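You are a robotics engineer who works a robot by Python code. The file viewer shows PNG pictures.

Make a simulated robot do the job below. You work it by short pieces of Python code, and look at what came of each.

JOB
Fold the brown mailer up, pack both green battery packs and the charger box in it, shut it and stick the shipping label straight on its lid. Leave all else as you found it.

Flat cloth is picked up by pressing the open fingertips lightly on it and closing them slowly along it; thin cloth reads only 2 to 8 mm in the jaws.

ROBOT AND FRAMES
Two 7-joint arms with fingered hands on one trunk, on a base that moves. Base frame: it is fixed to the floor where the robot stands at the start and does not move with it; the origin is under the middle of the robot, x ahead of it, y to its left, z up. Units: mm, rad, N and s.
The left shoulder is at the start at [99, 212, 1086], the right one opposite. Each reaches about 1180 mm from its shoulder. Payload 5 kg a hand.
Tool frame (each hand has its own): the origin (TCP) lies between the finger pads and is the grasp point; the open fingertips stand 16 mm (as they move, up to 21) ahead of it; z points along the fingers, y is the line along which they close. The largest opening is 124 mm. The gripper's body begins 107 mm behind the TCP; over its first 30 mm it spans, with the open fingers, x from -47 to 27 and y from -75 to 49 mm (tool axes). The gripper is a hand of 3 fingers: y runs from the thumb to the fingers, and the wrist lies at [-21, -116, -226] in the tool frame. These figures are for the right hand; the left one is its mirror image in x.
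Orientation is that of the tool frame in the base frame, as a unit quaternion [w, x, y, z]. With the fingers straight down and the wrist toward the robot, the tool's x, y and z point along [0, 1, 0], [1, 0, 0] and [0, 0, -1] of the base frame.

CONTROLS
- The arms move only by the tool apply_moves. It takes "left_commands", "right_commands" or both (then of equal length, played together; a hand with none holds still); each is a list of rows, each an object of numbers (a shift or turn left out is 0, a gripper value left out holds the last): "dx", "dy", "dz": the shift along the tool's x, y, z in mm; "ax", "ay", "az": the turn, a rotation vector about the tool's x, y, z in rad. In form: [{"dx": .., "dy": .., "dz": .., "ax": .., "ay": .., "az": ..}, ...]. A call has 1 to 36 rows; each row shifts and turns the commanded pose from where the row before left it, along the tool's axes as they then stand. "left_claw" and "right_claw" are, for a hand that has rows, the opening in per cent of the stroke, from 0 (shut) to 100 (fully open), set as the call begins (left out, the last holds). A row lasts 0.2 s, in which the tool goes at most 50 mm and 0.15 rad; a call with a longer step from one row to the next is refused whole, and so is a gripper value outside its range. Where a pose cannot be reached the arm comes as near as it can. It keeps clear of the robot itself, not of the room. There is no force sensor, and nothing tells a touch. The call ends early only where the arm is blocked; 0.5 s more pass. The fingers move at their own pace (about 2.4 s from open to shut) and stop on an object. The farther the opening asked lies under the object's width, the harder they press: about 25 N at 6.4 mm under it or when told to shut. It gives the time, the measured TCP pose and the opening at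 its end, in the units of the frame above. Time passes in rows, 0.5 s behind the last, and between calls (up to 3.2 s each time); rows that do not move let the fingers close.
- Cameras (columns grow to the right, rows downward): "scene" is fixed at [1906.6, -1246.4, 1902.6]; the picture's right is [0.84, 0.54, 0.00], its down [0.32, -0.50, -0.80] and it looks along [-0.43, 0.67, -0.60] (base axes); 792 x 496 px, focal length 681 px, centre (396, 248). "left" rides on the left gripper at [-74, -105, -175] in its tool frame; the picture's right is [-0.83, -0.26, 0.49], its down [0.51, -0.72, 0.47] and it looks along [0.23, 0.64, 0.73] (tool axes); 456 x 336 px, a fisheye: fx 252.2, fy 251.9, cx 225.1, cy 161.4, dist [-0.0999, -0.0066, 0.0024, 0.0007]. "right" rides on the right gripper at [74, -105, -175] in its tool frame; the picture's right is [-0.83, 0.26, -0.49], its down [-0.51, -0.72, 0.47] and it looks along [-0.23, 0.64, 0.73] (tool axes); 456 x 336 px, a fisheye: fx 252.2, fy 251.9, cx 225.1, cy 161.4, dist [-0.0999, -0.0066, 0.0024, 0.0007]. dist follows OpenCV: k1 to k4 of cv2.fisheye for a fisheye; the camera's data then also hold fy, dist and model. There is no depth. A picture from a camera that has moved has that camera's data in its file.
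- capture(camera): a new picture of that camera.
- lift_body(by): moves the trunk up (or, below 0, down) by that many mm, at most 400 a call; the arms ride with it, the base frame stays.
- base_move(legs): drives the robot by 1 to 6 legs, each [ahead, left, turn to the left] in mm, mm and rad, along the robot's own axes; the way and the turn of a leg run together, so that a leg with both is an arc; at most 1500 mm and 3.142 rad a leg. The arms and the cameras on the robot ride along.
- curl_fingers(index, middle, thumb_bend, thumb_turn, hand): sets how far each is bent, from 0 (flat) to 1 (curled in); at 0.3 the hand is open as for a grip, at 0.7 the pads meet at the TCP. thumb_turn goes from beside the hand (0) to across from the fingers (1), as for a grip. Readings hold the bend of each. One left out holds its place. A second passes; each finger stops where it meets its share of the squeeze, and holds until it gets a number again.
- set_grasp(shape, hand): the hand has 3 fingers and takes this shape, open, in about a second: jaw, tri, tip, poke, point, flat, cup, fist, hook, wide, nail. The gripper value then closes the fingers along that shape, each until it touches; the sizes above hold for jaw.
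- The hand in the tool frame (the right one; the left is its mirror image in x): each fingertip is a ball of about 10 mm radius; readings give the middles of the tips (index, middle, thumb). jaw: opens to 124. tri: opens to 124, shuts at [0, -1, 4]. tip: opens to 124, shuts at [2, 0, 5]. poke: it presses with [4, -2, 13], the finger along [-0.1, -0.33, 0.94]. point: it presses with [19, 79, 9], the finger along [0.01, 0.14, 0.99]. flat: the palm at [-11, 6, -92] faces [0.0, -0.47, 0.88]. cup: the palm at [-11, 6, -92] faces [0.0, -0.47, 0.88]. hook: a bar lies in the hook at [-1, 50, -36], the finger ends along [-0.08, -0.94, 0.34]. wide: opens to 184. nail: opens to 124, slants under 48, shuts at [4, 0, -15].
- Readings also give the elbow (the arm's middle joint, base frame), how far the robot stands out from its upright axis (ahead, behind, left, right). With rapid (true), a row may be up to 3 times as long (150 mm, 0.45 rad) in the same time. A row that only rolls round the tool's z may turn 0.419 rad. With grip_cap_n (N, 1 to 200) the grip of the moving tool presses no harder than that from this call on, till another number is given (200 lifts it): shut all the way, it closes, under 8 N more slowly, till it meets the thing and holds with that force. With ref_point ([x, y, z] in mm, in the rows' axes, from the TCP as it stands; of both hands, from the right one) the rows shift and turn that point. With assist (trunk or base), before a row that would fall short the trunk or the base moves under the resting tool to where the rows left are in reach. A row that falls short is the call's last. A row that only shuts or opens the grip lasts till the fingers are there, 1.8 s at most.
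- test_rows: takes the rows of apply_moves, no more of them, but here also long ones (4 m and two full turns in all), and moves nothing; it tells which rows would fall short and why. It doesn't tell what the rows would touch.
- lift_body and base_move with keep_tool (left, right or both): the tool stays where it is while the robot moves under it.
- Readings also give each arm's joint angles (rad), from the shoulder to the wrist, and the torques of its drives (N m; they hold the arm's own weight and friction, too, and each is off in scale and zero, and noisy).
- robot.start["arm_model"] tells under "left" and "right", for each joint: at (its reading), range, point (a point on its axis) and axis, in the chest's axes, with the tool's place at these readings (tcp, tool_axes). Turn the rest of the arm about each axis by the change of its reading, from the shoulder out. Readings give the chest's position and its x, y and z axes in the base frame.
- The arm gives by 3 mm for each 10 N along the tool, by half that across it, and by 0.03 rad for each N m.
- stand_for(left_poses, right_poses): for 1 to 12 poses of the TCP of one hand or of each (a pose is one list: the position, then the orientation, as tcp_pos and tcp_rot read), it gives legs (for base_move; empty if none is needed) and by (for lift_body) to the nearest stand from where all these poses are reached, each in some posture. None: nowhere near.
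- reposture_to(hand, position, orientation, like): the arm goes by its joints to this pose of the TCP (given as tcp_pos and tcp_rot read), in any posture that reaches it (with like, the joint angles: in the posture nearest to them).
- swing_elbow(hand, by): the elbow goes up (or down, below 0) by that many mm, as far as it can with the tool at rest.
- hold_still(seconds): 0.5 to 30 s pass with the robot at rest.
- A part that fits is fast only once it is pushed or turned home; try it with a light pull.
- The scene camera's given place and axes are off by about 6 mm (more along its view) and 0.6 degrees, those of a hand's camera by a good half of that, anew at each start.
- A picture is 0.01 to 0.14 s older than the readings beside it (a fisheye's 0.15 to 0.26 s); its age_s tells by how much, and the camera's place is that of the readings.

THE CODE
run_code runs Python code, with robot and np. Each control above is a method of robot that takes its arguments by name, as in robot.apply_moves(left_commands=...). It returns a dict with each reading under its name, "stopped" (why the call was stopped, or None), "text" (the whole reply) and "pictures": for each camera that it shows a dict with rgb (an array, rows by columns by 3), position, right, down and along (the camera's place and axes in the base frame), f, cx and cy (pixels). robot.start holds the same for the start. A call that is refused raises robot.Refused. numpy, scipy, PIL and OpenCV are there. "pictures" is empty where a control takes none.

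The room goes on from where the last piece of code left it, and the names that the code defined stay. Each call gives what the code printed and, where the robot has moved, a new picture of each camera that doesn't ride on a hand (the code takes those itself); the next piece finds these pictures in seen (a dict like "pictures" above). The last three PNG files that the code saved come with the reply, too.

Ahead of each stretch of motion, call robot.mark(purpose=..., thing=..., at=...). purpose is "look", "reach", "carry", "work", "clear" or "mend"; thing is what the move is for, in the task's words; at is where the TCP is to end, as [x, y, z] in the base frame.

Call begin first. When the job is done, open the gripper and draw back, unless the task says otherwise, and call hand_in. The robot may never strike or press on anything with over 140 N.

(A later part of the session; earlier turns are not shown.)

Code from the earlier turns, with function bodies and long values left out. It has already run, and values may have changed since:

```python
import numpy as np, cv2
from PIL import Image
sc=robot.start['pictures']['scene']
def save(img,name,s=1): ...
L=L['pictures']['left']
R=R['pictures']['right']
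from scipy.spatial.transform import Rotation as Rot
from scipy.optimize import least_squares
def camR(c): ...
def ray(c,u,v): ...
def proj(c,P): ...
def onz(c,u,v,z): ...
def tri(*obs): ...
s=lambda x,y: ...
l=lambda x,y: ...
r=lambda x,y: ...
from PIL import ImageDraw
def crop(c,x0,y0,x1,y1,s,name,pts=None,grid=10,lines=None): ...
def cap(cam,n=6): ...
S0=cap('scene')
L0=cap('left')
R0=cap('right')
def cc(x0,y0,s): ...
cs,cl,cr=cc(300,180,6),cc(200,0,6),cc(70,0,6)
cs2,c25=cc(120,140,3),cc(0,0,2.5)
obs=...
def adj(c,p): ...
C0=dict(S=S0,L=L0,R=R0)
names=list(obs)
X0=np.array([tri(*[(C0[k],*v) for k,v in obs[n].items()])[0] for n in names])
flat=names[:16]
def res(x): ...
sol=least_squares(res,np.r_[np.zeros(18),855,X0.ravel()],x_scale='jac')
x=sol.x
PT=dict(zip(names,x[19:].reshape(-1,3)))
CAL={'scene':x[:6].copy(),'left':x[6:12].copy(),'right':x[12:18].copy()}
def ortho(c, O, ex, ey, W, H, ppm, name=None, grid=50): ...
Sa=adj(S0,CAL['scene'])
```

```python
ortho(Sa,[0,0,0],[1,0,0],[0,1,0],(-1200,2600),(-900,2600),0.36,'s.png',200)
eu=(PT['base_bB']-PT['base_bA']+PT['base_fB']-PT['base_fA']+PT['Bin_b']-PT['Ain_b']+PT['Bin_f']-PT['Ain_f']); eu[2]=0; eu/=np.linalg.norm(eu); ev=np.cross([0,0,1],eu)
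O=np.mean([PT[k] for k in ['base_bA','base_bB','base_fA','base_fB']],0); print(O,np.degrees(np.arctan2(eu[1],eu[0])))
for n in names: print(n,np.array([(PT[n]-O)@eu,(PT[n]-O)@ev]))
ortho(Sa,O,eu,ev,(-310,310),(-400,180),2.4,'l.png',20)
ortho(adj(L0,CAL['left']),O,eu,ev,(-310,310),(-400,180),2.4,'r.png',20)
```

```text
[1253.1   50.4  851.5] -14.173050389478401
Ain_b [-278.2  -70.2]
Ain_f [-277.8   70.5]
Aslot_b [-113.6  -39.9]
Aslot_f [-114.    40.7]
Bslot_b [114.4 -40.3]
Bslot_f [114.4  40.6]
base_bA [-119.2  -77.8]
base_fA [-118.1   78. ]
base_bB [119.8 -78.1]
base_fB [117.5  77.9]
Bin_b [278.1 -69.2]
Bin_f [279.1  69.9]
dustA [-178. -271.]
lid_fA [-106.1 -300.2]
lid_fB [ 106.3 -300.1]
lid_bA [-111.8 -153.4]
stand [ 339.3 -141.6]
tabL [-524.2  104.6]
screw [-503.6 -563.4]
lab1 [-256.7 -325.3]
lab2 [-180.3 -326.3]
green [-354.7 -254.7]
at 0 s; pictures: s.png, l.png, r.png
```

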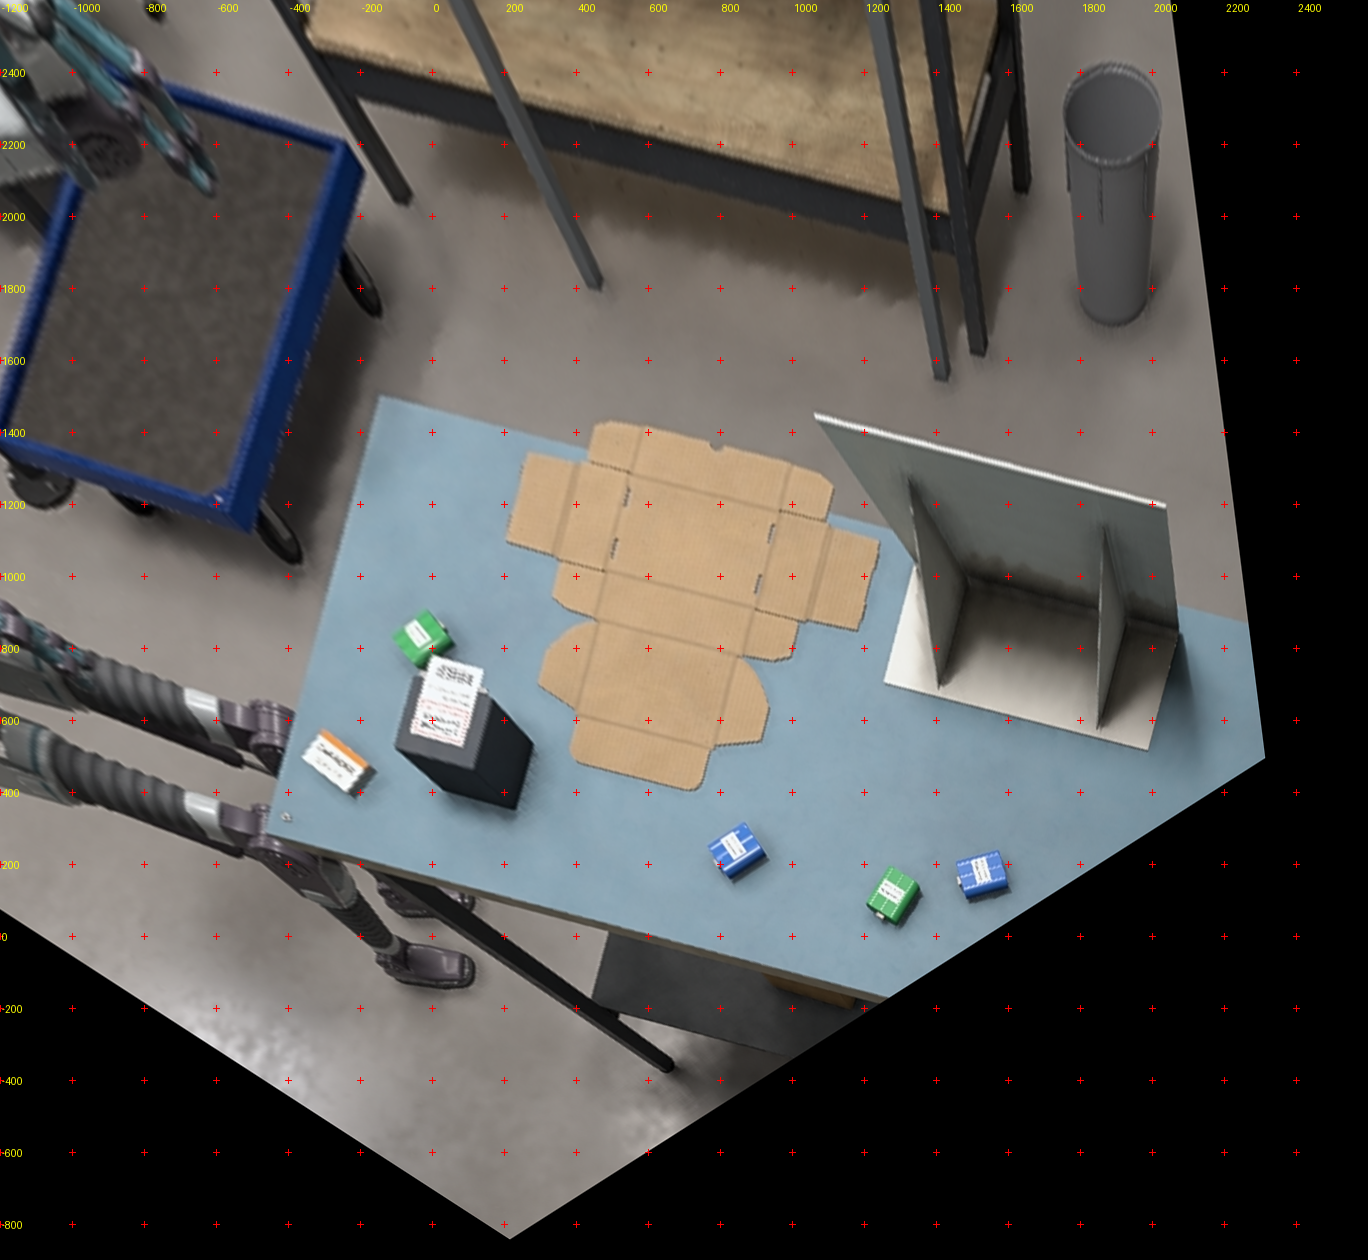

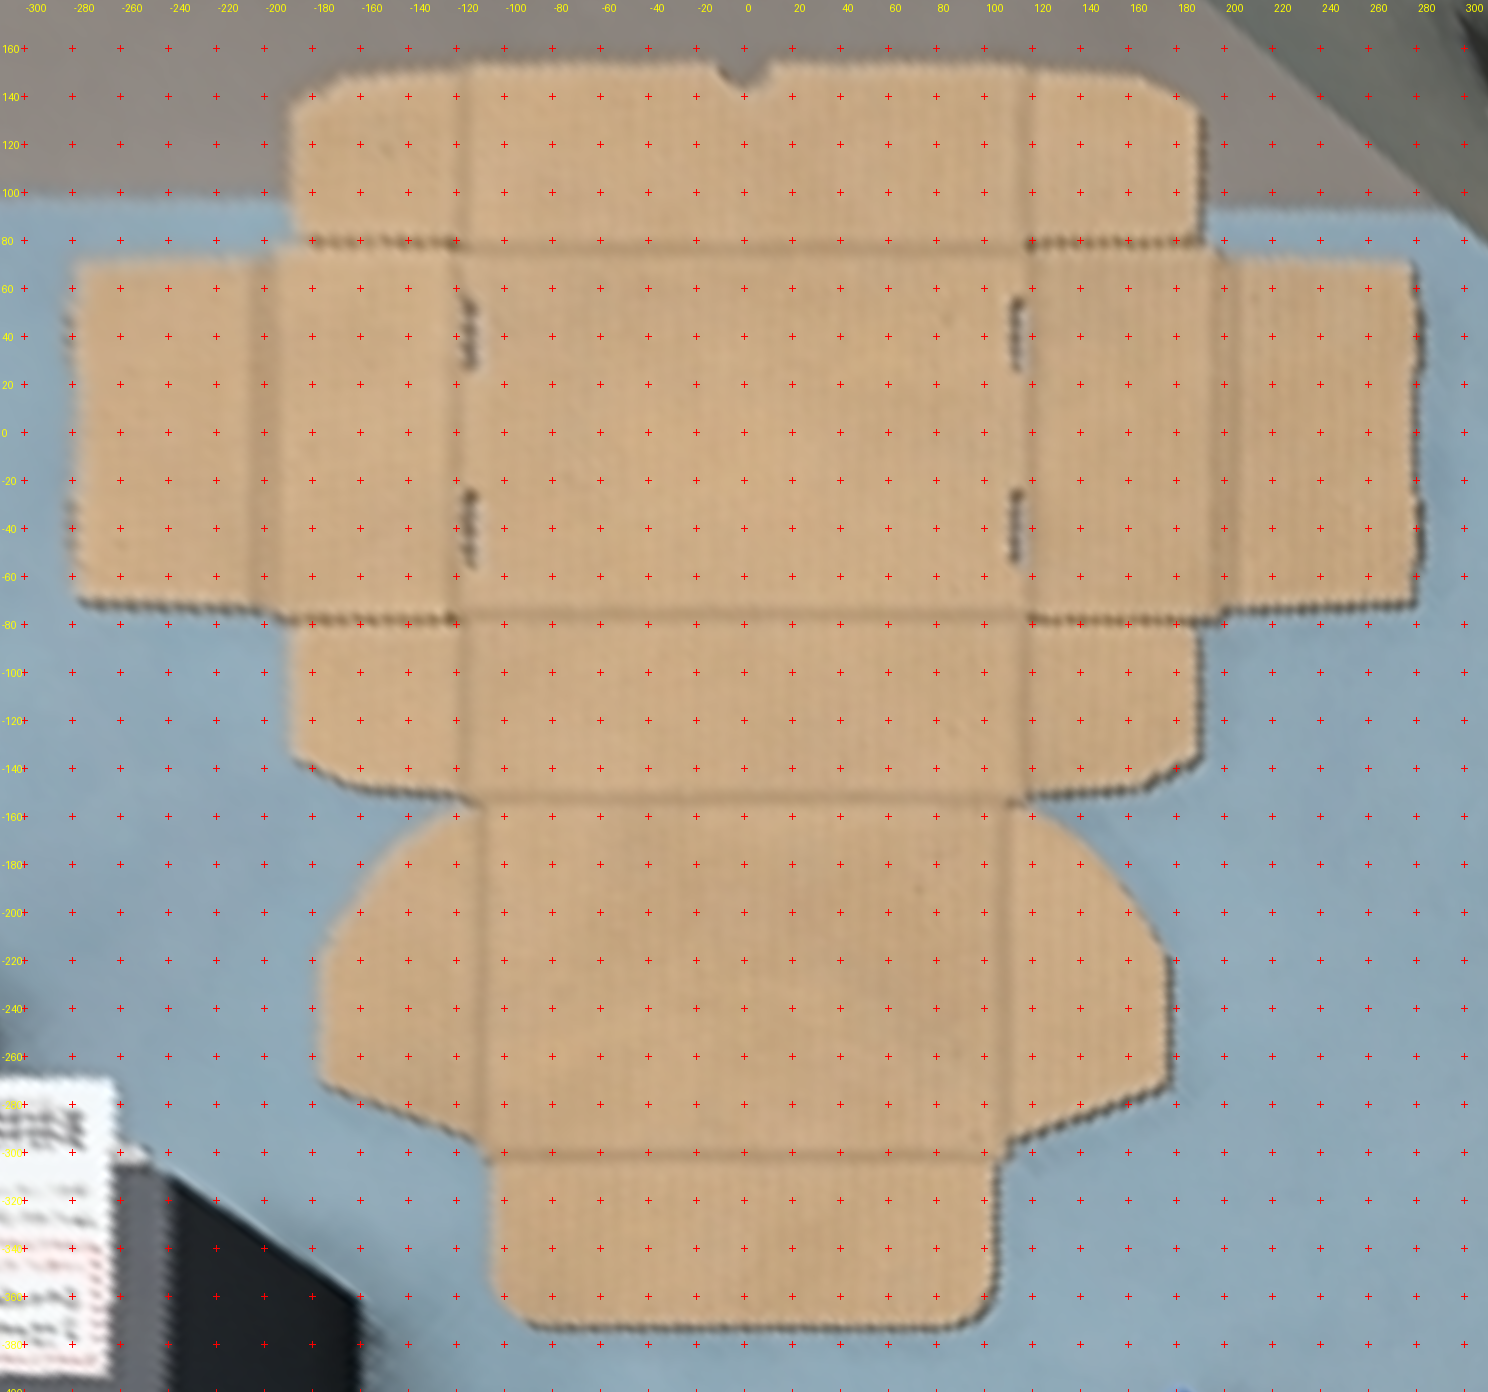

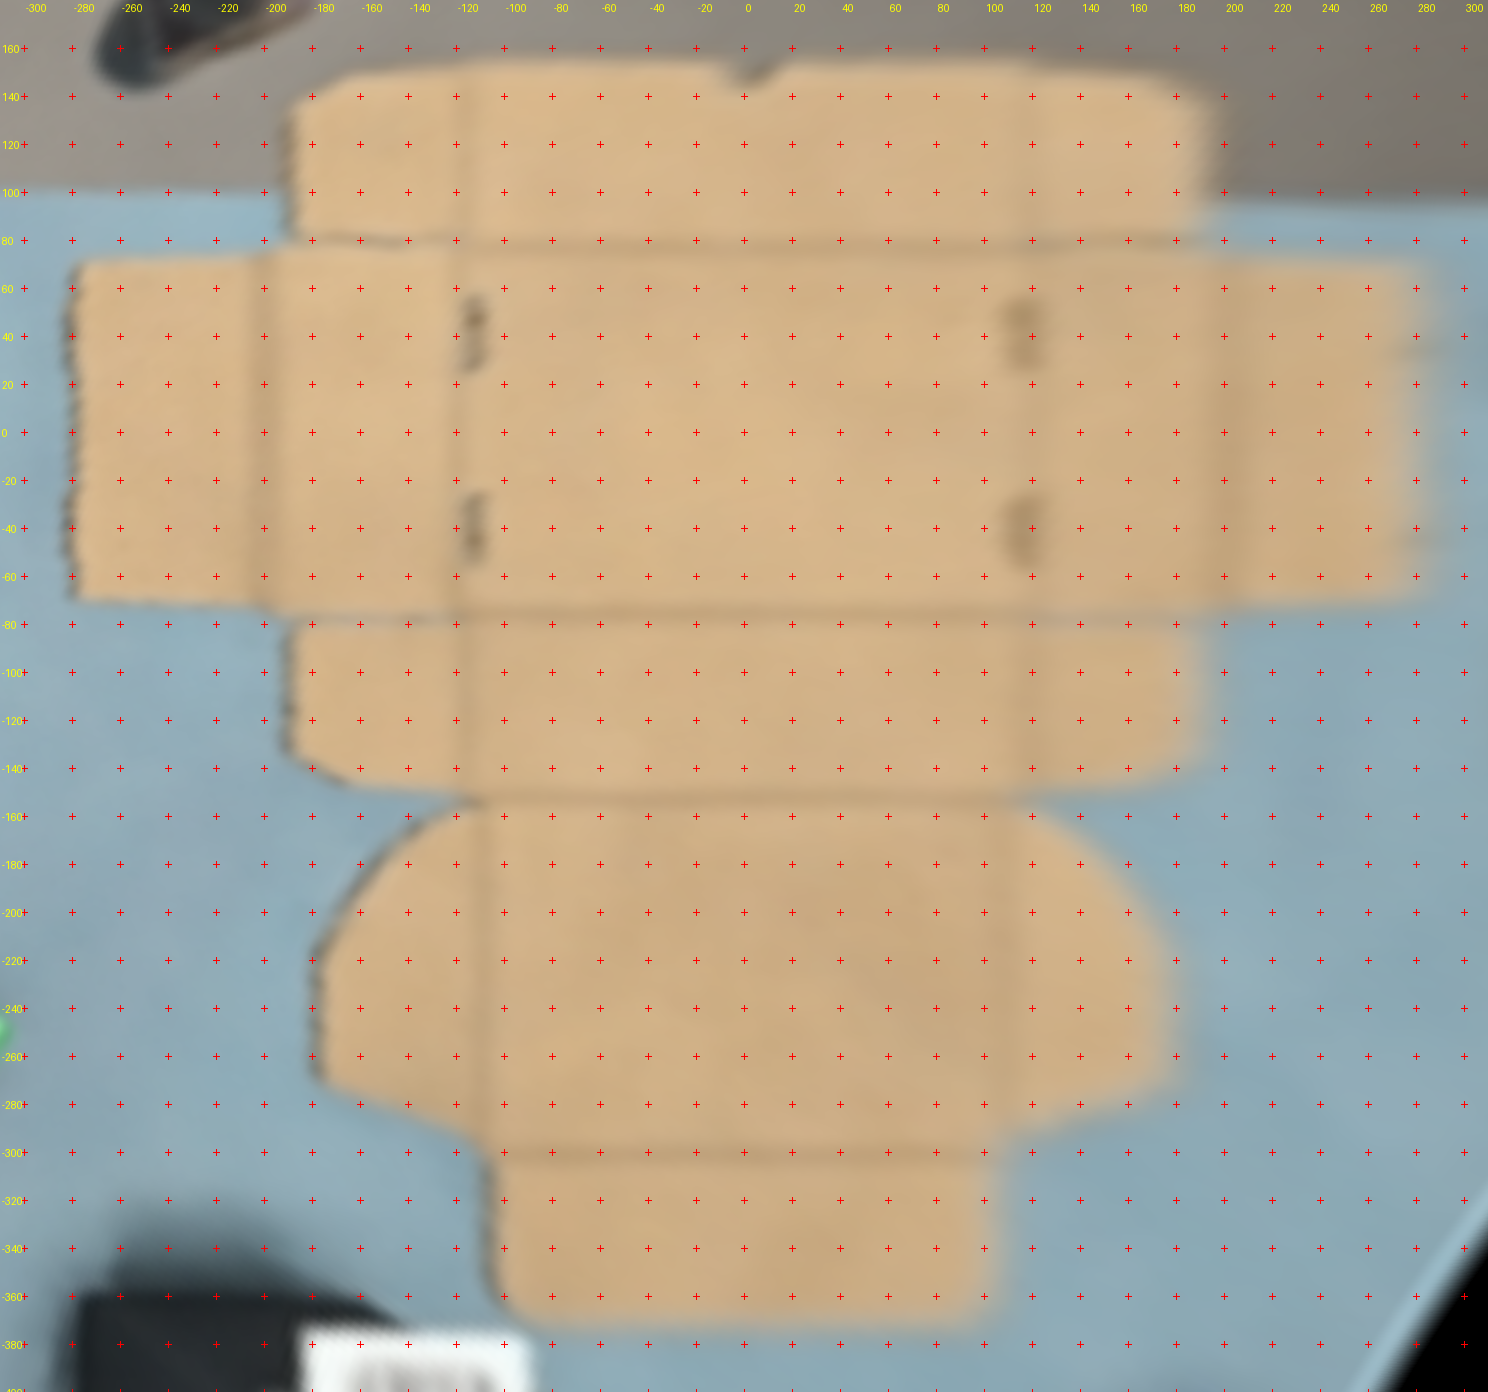

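```python
print(robot.start['text'][:300])
Sa=adj(S0,CAL['scene']);La=adj(L0,CAL['left']);Ra=adj(R0,CAL['right'])
ims=[]
for c,b in [(L0,(150,95,280,315)),(R0,(180,95,310,315))]:
    x0,y0,x1,y1=b; ims.append(np.array(Image.fromarray(c['rgb'][y0:y1,x0:x1]).resize(((x1-x0)*5,(y1-y0)*5),Image.BICUBIC)))
Image.fromarray(np.hstack(ims)).save('l.png')
ims=[]
for c,b in [(S0,(40,50,190,200)),(S0,(230,0,380,150))]:
    x0,y0,x1,y1=b; ims.append(np.array(Image.fromarray(c['rgb'][y0:y1,x0:x1]).resize(((x1-x0)*5,(y1-y0)*5),Image.BICUBIC)))
Image.fromarray(np.hstack(ims)).save('s.png')
crop(S0,170,195,320,300,9,'r.png')
ZT=850.
WO=np.array([O[0],O[1],ZT]); WR=np.array([-ev,eu,[0,0,1]]).T   # work frame: X away from the front edge, Y to the left of one who faces it
toW=lambda p:(np.array(p)-WO)@WR
toB=lambda p:WO+np.array(p)@WR.T
for nm,(u,v) in dict(c1=(512.5,331),c2=(688,443),c3=(735,395),c4=(562,296)).items(): print(nm,toW(onz(Sa,u,v,853)))
for X in (-95,-80,-60):
  for (u,v) in [(539.5,228),(741,333)]:
    o,d=ray(Sa,u,v); o=toW(o); d=d@WR; print(X,o+d*(X-o[0])/d[0])
```

```text
time_s: 0.0
left_tcp_pos: [746.8, 187.6, 1095.9]
left_tcp_rot: [0.001, 0.707, 0.707, 0.0]
left_gripper_width: 123.5
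left_shape: jaw
left_bend: [0.3, 0.3, 0.3, 0.97]
left_fingertips: [[-9.2, 71.4, 4.7], [15.5, 70.9, 5.6], [0.2, -71.8, 1.9]]
left_joint angles: [1.915, 0.641, -0.616, 1.936, 0.948, -2.0
c1 [139.1 341.    3. ]
c2 [136.9 755.8   3. ]
c3 [-42.3 764.1   3. ]
c4 [-40.6 346.3   3. ]
-95 [-95.  222.4 109.5]
-95 [-95.  719.1 108.5]
-80 [-80.  231.6 121.4]
-80 [-80.  722.1 120.4]
-60 [-60.  243.8 137.3]
-60 [-60.  726.  136.3]
at 0 s; pictures: l.png, s.png, r.png
```

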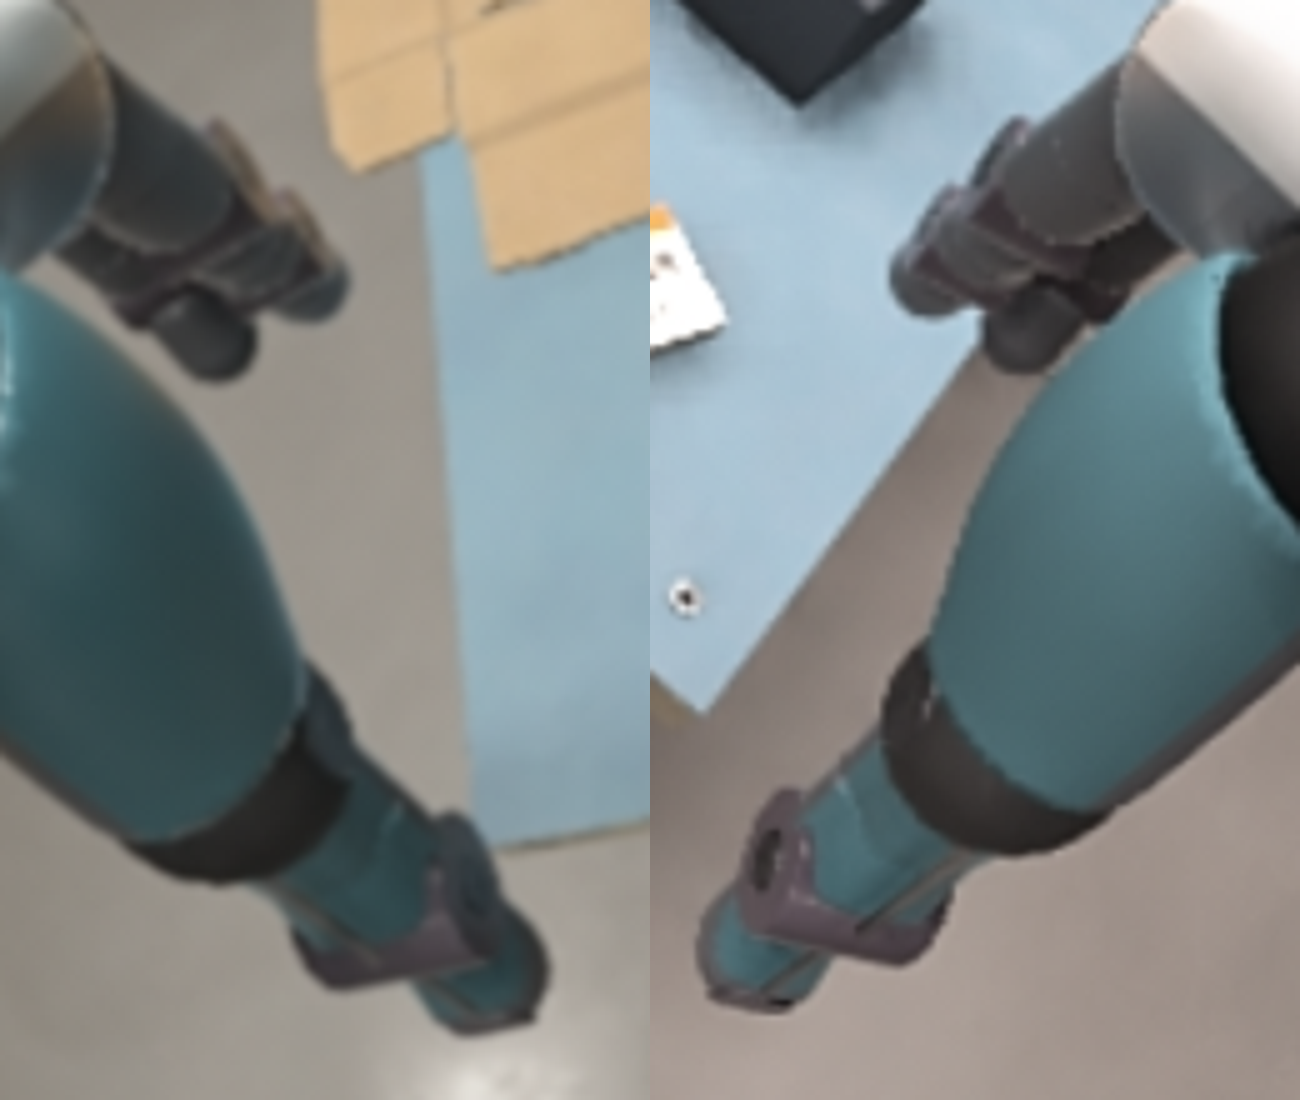

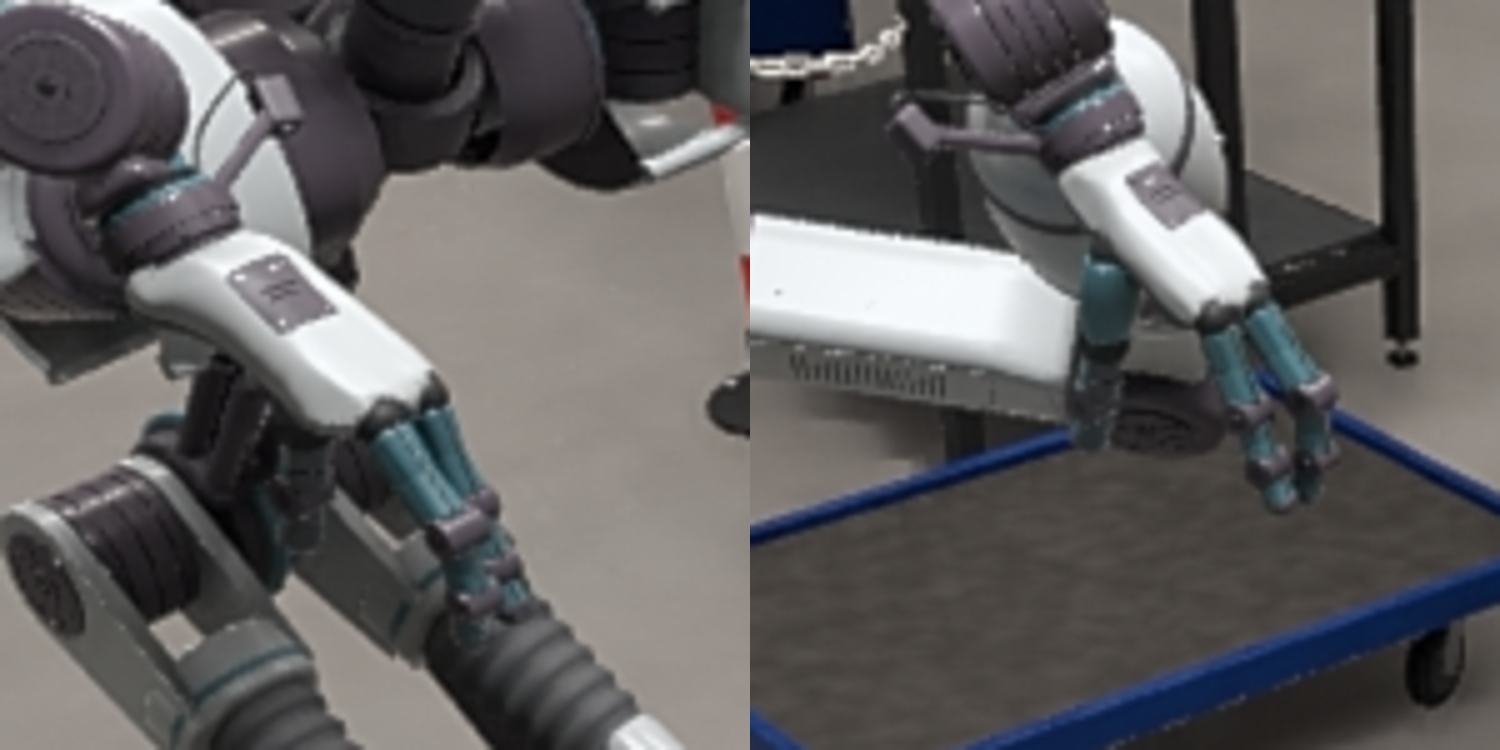

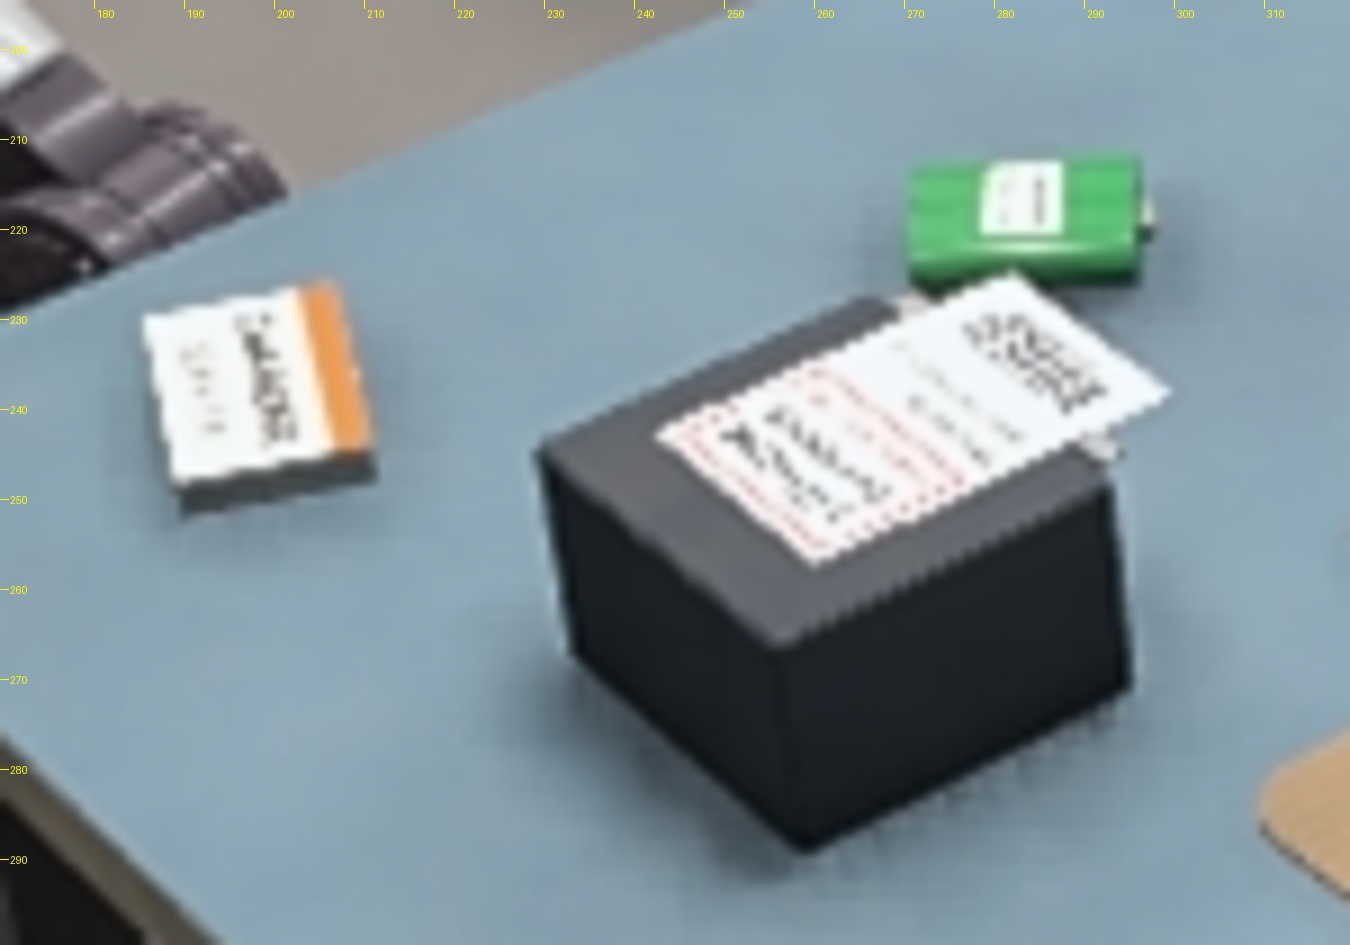

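```python
ST={}
def keep(r):
    ST.update({k:v for k,v in r.items() if k not in('pictures','text')})
    if r.get('stopped'): print('STOPPED:',r['stopped'])
    return r
keep(robot.start)
def leg_to(x,y,h):
    x0,y0,h0=ST['robot x, y, heading']; th=(h-h0+np.pi)%(2*np.pi)-np.pi
    d=np.array([[np.cos(h0),np.sin(h0)],[-np.sin(h0),np.cos(h0)]])@np.array([x-x0,y-y0])
    if abs(th)>1e-4:
        V=np.array([[np.sin(th),-(1-np.cos(th))],[1-np.cos(th),np.sin(th)]])/th; d=np.linalg.solve(V,d)
    return [float(d[0]),float(d[1]),float(th)]
HW=np.arctan2(WR[1,0],WR[0,0]); goal=toB([-760,-60,0]); print(goal,HW)
lg=leg_to(goal[0],goal[1],HW); print(lg)
robot.mark(purpose='reach',thing='brown mailer',at=toB([-13,128,440]).tolist())
r=keep(robot.lift_body(by=200)); print(r['text'])
r=keep(robot.base_move(legs=[[v/2 for v in lg]])); print(r['text'])
L1=cap('left');R1=cap('right')
save(L1['rgb'],'l.png',2.5); save(R1['rgb'],'r.png',2.5)
```

```text
[1381.  802.  850.] -1.8181627211423594
[246.5335582320364, 1820.9899187026183, -1.8161627211423594]
time_s: 3.0
left_tcp_pos: [748.9, 190.0, 1292.9]
left_tcp_rot: [-0.001, 0.708, 0.706, -0.001]
left_gripper_width: 123.5
left_shape: jaw
left_bend: [0.3, 0.3, 0.3, 0.97]
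left_fingertips: [[-9.2, 71.4, 4.7], [15.5, 70.9, 5.6], [0.2, -71.8, 1.9]]
left_joint angles: [1.66, 0.562, -0.565, 1.831, 0.846, -2.007, 0.689]
left_joint torques: [45.76, 5.76, 15.16, 5.66, -1.31, 1.1, -0.07]
left_elbow: [465.0, 453.0, 1184.5]
right_tcp_pos: [547.1, -359.9, 1258.8]
right_tcp_rot: [0.0, 0.707, 0.707, -0.001]
right_gripper_width: 123.8
right_shape: jaw
right_bend: [0.3, 0.3, 0.3, 0.97]
right_fingertips: [[8.9, 71.2, 3.6], [-15.6, 72.2, 5.4], [-1.1, -71.8, 1.5]]
right_joint angles: [0.496, 1.981, 0.211, 2.272, 1.611, -1.066, 0.846]
right_joint torques: [16.19, 28.27, 15.0, -8.94, -0.65, 0.94, 0.17]
right_elbow: [74.4, -648.9, 1484.4]
trunk travel left (down, up): [-475.0, 88.0]
robot x, y, heading: [1.6, 0.8, -0.002]
stands out: [843.0, 260.0, 545.0, 743.0]
chest position: [41.5, -0.8, 1291.6]
chest axes: [[0.9208, 0.0001, -0.3901], [0.0, 1.0, 0.0001], [0.3901, -0.0001, 0.9208]]
time_s: 11.2
left_tcp_pos: [1085.2, 236.8, 1295.4]
left_tcp_rot: [0.0, 0.946, 0.323, 0.0]
left_gripper_width: 123.5
left_shape: jaw
left_bend: [0.3, 0.3, 0.3, 0.97]
left_fingertips: [[-9.2, 71.4, 4.7], [15.5, 70.9, 5.6], [0.2, -71.8, 1.9]]
left_joint angles: [1.663, 0.562, -0.565, 1.833, 0.846, -2.009, 0.691]
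left_joint torques: [44.76, 5.62, 14.49, 5.23, -1.51, 1.09, -0.13]
left_elbow: [1120.0, 622.1, 1189.2]
right_tcp_pos: [529.1, 61.4, 1259.4]
right_tcp_rot: [0.001, 0.946, 0.324, -0.001]
right_gripper_width: 123.8
right_shape: jaw
right_bend: [0.3, 0.3, 0.3, 0.97]
right_fingertips: [[8.9, 71.2, 3.6], [-15.6, 72.2, 5.4], [-1.1, -71.8, 1.5]]
right_joint angles: [0.499, 1.981, 0.209, 2.274, 1.611, -1.066, 0.846]
right_joint torques: [15.57, 27.73, 14.34, -9.78, -0.76, 1.08, 0.08]
right_elbow: [14.4, 253.2, 1487.7]
trunk travel left (down, up): [-475.0, 88.0]
robot x, y, heading: [477.5, 711.3, -0.913]
stands out: [842.0, 260.0, 544.0, 744.0]
chest position: [505.5, 678.8, 1293.0]
chest axes: [[0.5642, -0.7281, -0.3893], [0.7906, 0.6124, 0.0004], [0.2381, -0.308, 0.9211]]
cut short: leg 1
at 11 s; pictures: scene, l.png, r.png
```

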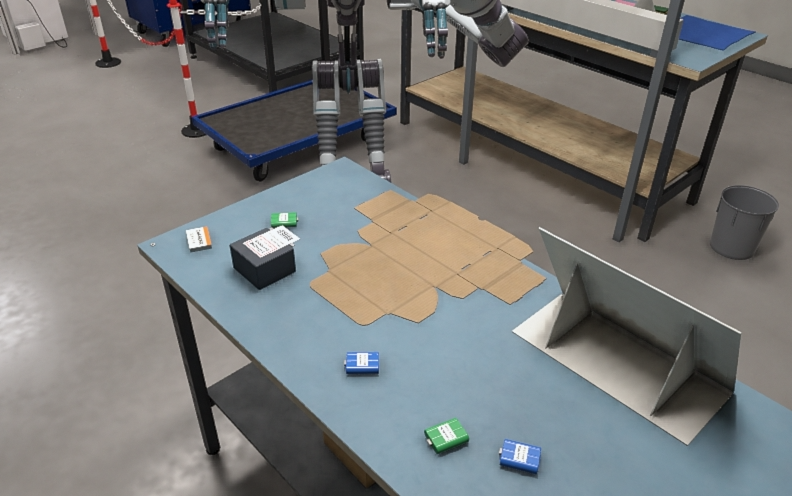

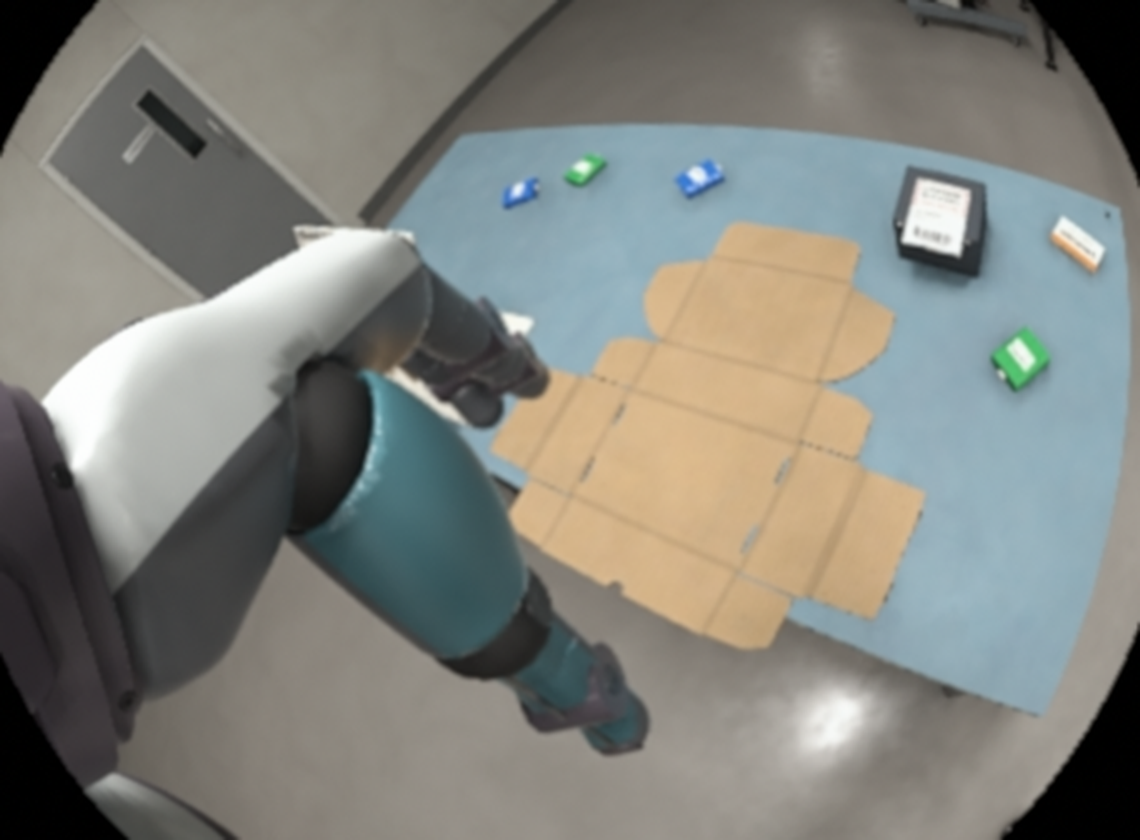

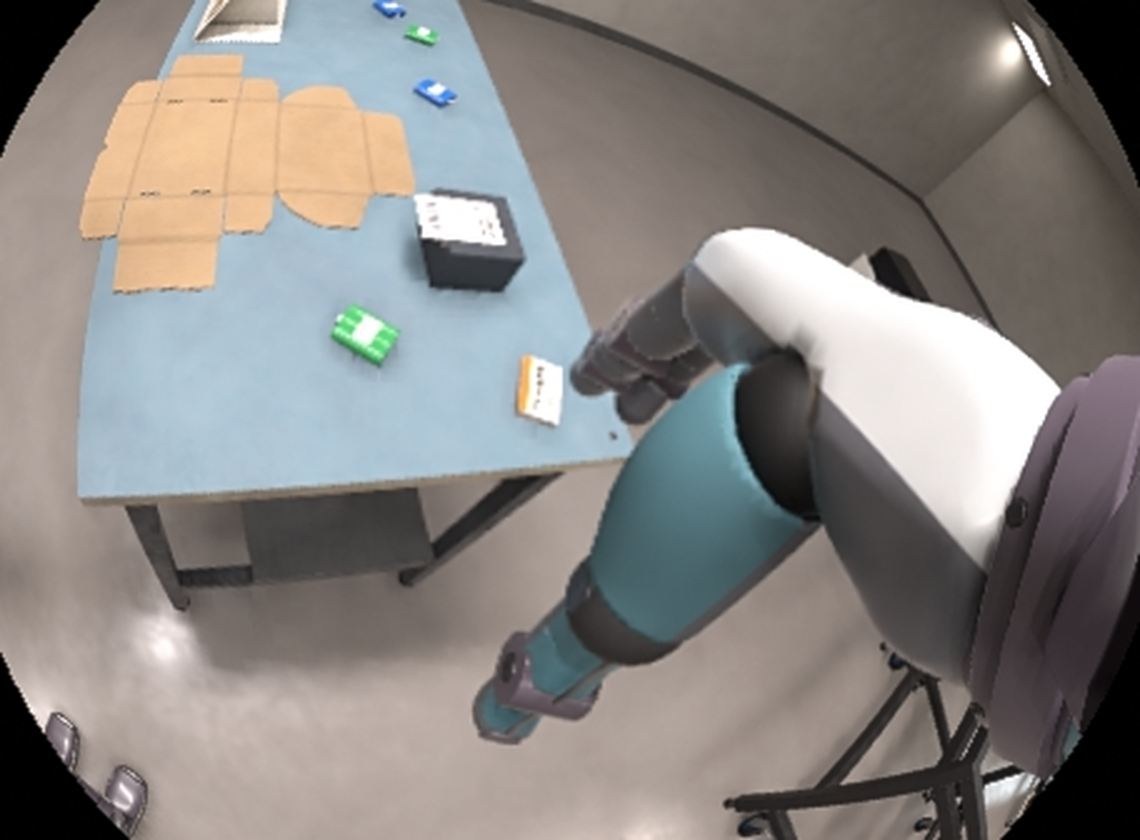

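```python
lg=leg_to(goal[0],goal[1],HW); print(lg)
r=keep(robot.base_move(legs=[lg])); print(r['text'])
L2=cap('left');R2=cap('right')
save(L2['rgb'],'l.png',2.5); save(R2['rgb'],'r.png',2.5)
```

```text
[98.69879287491072, 934.5938614248946, -0.9051627211423594]
time_s: 20.1
left_tcp_pos: [1367.5, 22.7, 1296.1]
left_tcp_rot: [0.0, 0.991, -0.134, -0.001]
left_gripper_width: 123.5
left_shape: jaw
left_bend: [0.3, 0.3, 0.3, 0.97]
left_fingertips: [[-9.2, 71.4, 4.7], [15.5, 70.9, 5.6], [0.2, -71.8, 1.9]]
left_joint angles: [1.663, 0.562, -0.565, 1.833, 0.846, -2.009, 0.691]
left_joint torques: [44.92, 5.69, 14.98, 5.24, -1.26, 1.29, -0.12]
left_elbow: [1692.9, 227.9, 1188.6]
right_tcp_pos: [890.8, 363.2, 1259.9]
right_tcp_rot: [0.0, 0.991, -0.133, -0.001]
right_gripper_width: 123.8
right_shape: jaw
right_bend: [0.3, 0.3, 0.3, 0.97]
right_fingertips: [[8.9, 71.2, 3.6], [-15.6, 72.2, 5.4], [-1.1, -71.8, 1.5]]
right_joint angles: [0.499, 1.979, 0.209, 2.274, 1.611, -1.066, 0.846]
right_joint torques: [15.47, 28.5, 14.22, -9.4, -0.66, 0.96, 0.19]
right_elbow: [739.5, 895.8, 1484.5]
trunk travel left (down, up): [-475.0, 88.0]
robot x, y, heading: [1381.7, 798.2, -1.838]
stands out: [842.0, 260.0, 545.0, 743.0]
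chest position: [1372.5, 753.3, 1292.0]
chest axes: [[-0.2438, -0.8881, -0.3897], [0.9643, -0.2646, -0.0003], [-0.1029, -0.3759, 0.9209]]
cut short: leg 1
at 20 s; pictures: scene, l.png, r.png
```

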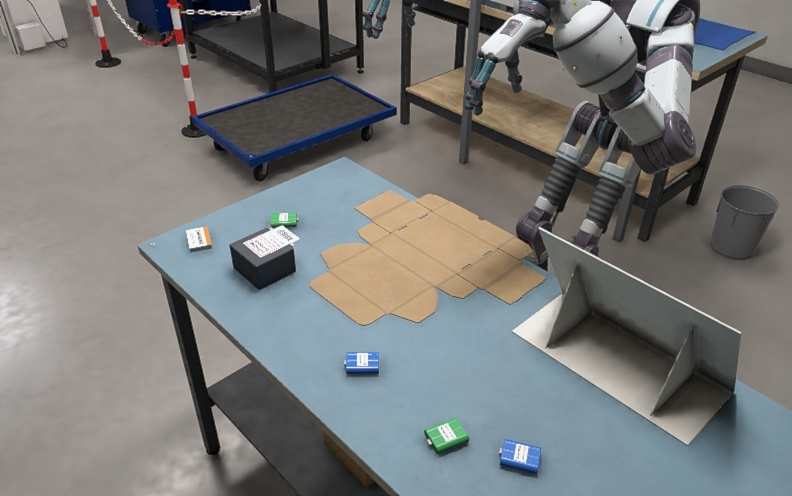

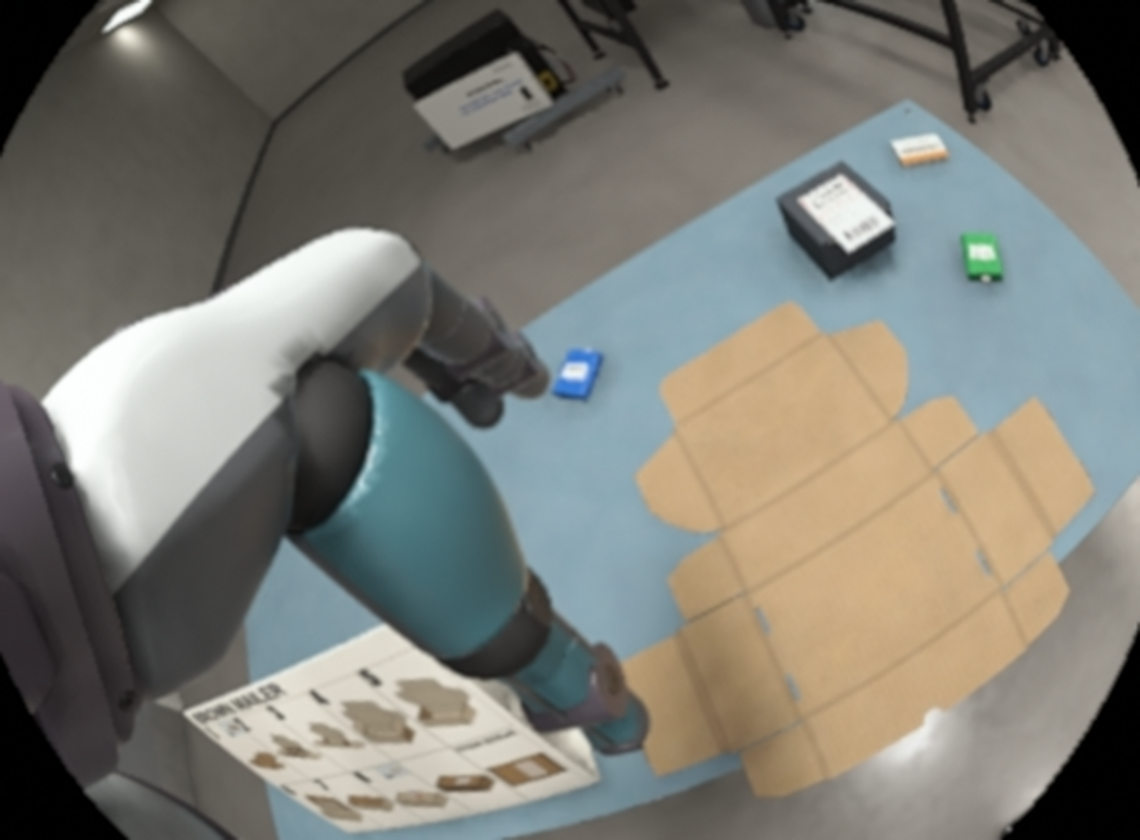

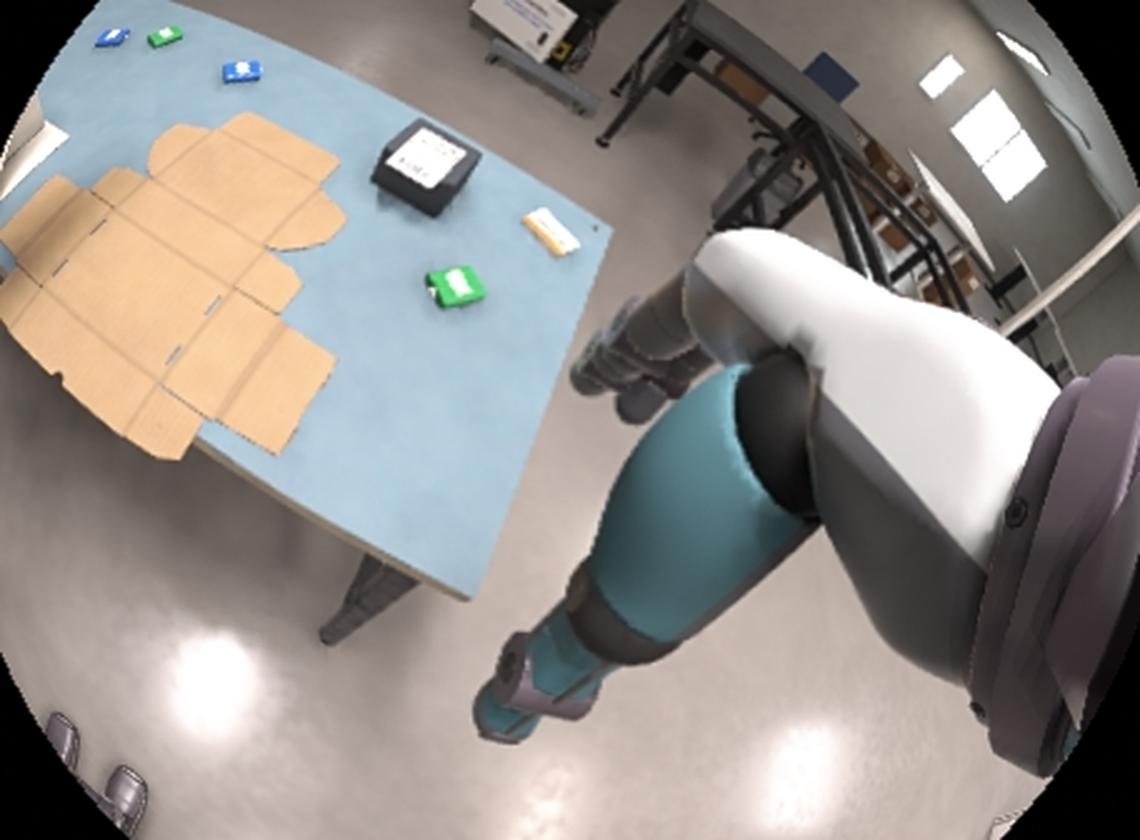

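```python
L2a=adj(L2,CAL['left'])
up=WR@np.array([140,0,262.]); up/=np.linalg.norm(up)
L2b=cap('left',20); L2b=adj(L2b,CAL['left'])
ortho(L2b,toB([-42,550,0]),-eu,up,(-230,230),(-20,320),3,'s.png',0)
views=[('scene',S0),('left',L0),('right',R0),('left',L1),('right',R1),('left',L2),('right',R2)]
feat=np.array([(-72,-278),(72,-278),(-72,278),(72,278),(40,-114),(-40,-114),(40,114),(-40,114),(-150,0),(153,-112),(153,112),(271,-178),(271,178),(300,-108),(300,108),(368,-101),(368,101),(-136,-188),(-136,188),(136,-188),(136,188),(78,-192),(78,192)],float)
def patch(c,P,hw,ppm=2):
    im=np.array(ortho(c,P,WR[:,0],WR[:,1],(-hw,hw),(-hw,hw),ppm,None,0)).astype(np.float32)
    g=(im[...,0]-im[...,2])/(im.sum(2)+30)*300+0.25*im.mean(2)
    return cv2.GaussianBlur(g,(0,0),3)
def match(cref,c,P,hw=22,sr=9):
    a=patch(cref,P,hw); b=patch(c,P,hw+sr); m=cv2.matchTemplate(b,a,cv2.TM_CCOEFF_NORMED); _,mx,_,(i,j)=cv2.minMaxLoc(m)
    if i in(0,m.shape[1]-1) or j in (0,m.shape[0]-1): return None
    di=(m[j,i-1]-m[j,i+1])/(2*(m[j,i-1]+m[j,i+1]-2*mx)); dj=(m[j-1,i]-m[j+1,i])/(2*(m[j-1,i]+m[j+1,i]-2*mx))
    return P+WR[:,0]*((i+di)/2-sr)-WR[:,1]*((j+dj)/2-sr),mx
OB=[]
for fi,f in enumerate(feat):
    P=toB([f[0],f[1],1.3])
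    for vi,(k,c) in enumerate(views):
        ca=adj(c,CAL[k]); uv=proj(ca,P)[0]
        if not(8<uv[0]<c['rgb'].shape[1]-8 and 8<uv[1]<c['rgb'].shape[0]-8): continue
        if vi==0: OB.append((fi,vi,uv)); continue
        m=match(Sa,ca,P)
        if m and m[1]>0.9: OB.append((fi,vi,proj(ca,m[0])[0]))
print(len(OB),[sum(o[1]==v for o in OB) for v in range(7)])
def res2(x):
    cal=dict(scene=x[:6],left=x[6:12],right=x[12:18]); z=x[18]; pv=x[19:19+36].reshape(6,6); F=x[55:].reshape(-1,2)
    cams=[adj(c,cal[k]+(pv[i-1] if i else 0)) for i,(k,c) in enumerate(views)]; o=[]
    for vi in range(7):
        oo=[q for q in OB if q[1]==vi]; P=np.array([toB([*F[q[0]],z]) for q in oo]); o+=list(((proj(cams[vi],P)-np.array([q[2] for q in oo]))/0.35).ravel())
    o+=list(x[:6]/[4,4,6,.007,.007,.007]); o+=list(x[6:12]/[2,2,3,.004,.004,.004]); o+=list(x[12:18]/[2,2,3,.004,.004,.004]); o+=list((pv/[.5,.5,.5,.001,.001,.001]).ravel())
    return np.array(o)
sol=least_squares(res2,np.r_[CAL['scene'],CAL['left'],CAL['right'],1.3,np.zeros(36),feat.ravel()],x_scale='jac',loss='soft_l1')
x=sol.x; print('rms',np.sqrt(np.mean(sol.fun**2)),'z',x[18], 'sd',np.sqrt(np.diag(np.linalg.inv(sol.jac.T@sol.jac)))[18])
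for i in range(3): print(x[6*i:6*i+3],np.degrees(x[6*i+3:6*i+6]).round(2).tolist())
print((x[55:].reshape(-1,2)-feat).T)
print(x[19:55].reshape(6,6)*[1,1,1,1000,1000,1000])
```

```text
139 [23, 20, 11, 22, 20, 22, 21]
rms 0.5136075120673352 z 1.687483505983181 sd 2.5401307455207647
[ 0.5 -1.2 -3.2] [0.07, 0.75, -0.02]
[2.7 0.1 2.8] [-0.22, 0.4, 0.13]
[ 1.2  0.5 -4.4] [-0.14, -0.06, 0.01]
[[ 3.9  3.5  4.8  4.1  3.4  3.5  2.8  3.4  4.2  3.3  3.4  3.6  4.1  3.6  3.4  4.   3.8  4.2  4.   3.7  4.1  3.4  4.2]
 [-0.7 -1.4  0.3 -0.3 -1.1 -1.2 -0.9 -0.7 -0.1 -0.9 -3.4 -1.3 -0.7 -1.3 -1.3 -1.1 -0.9 -0.7  0.2 -1.2 -0.7 -0.5 -0.8]]
[[ 0.1 -0.1 -0.2 -0.   0.5  0. ]
 [ 0.1  0.1 -0.  -0.4  0.5  0.1]
 [-0.4  0.4  0.1 -1.  -2.2  0.2]
 [-0.1 -0.2 -0.   0.6 -0.3 -0.3]
 [ 0.3 -0.3  0.1  0.7  0.9 -0.1]
 [ 0.   0.1 -0.  -0.3 -0.2  0.3]]
at 20 s; pictures: s.png
```

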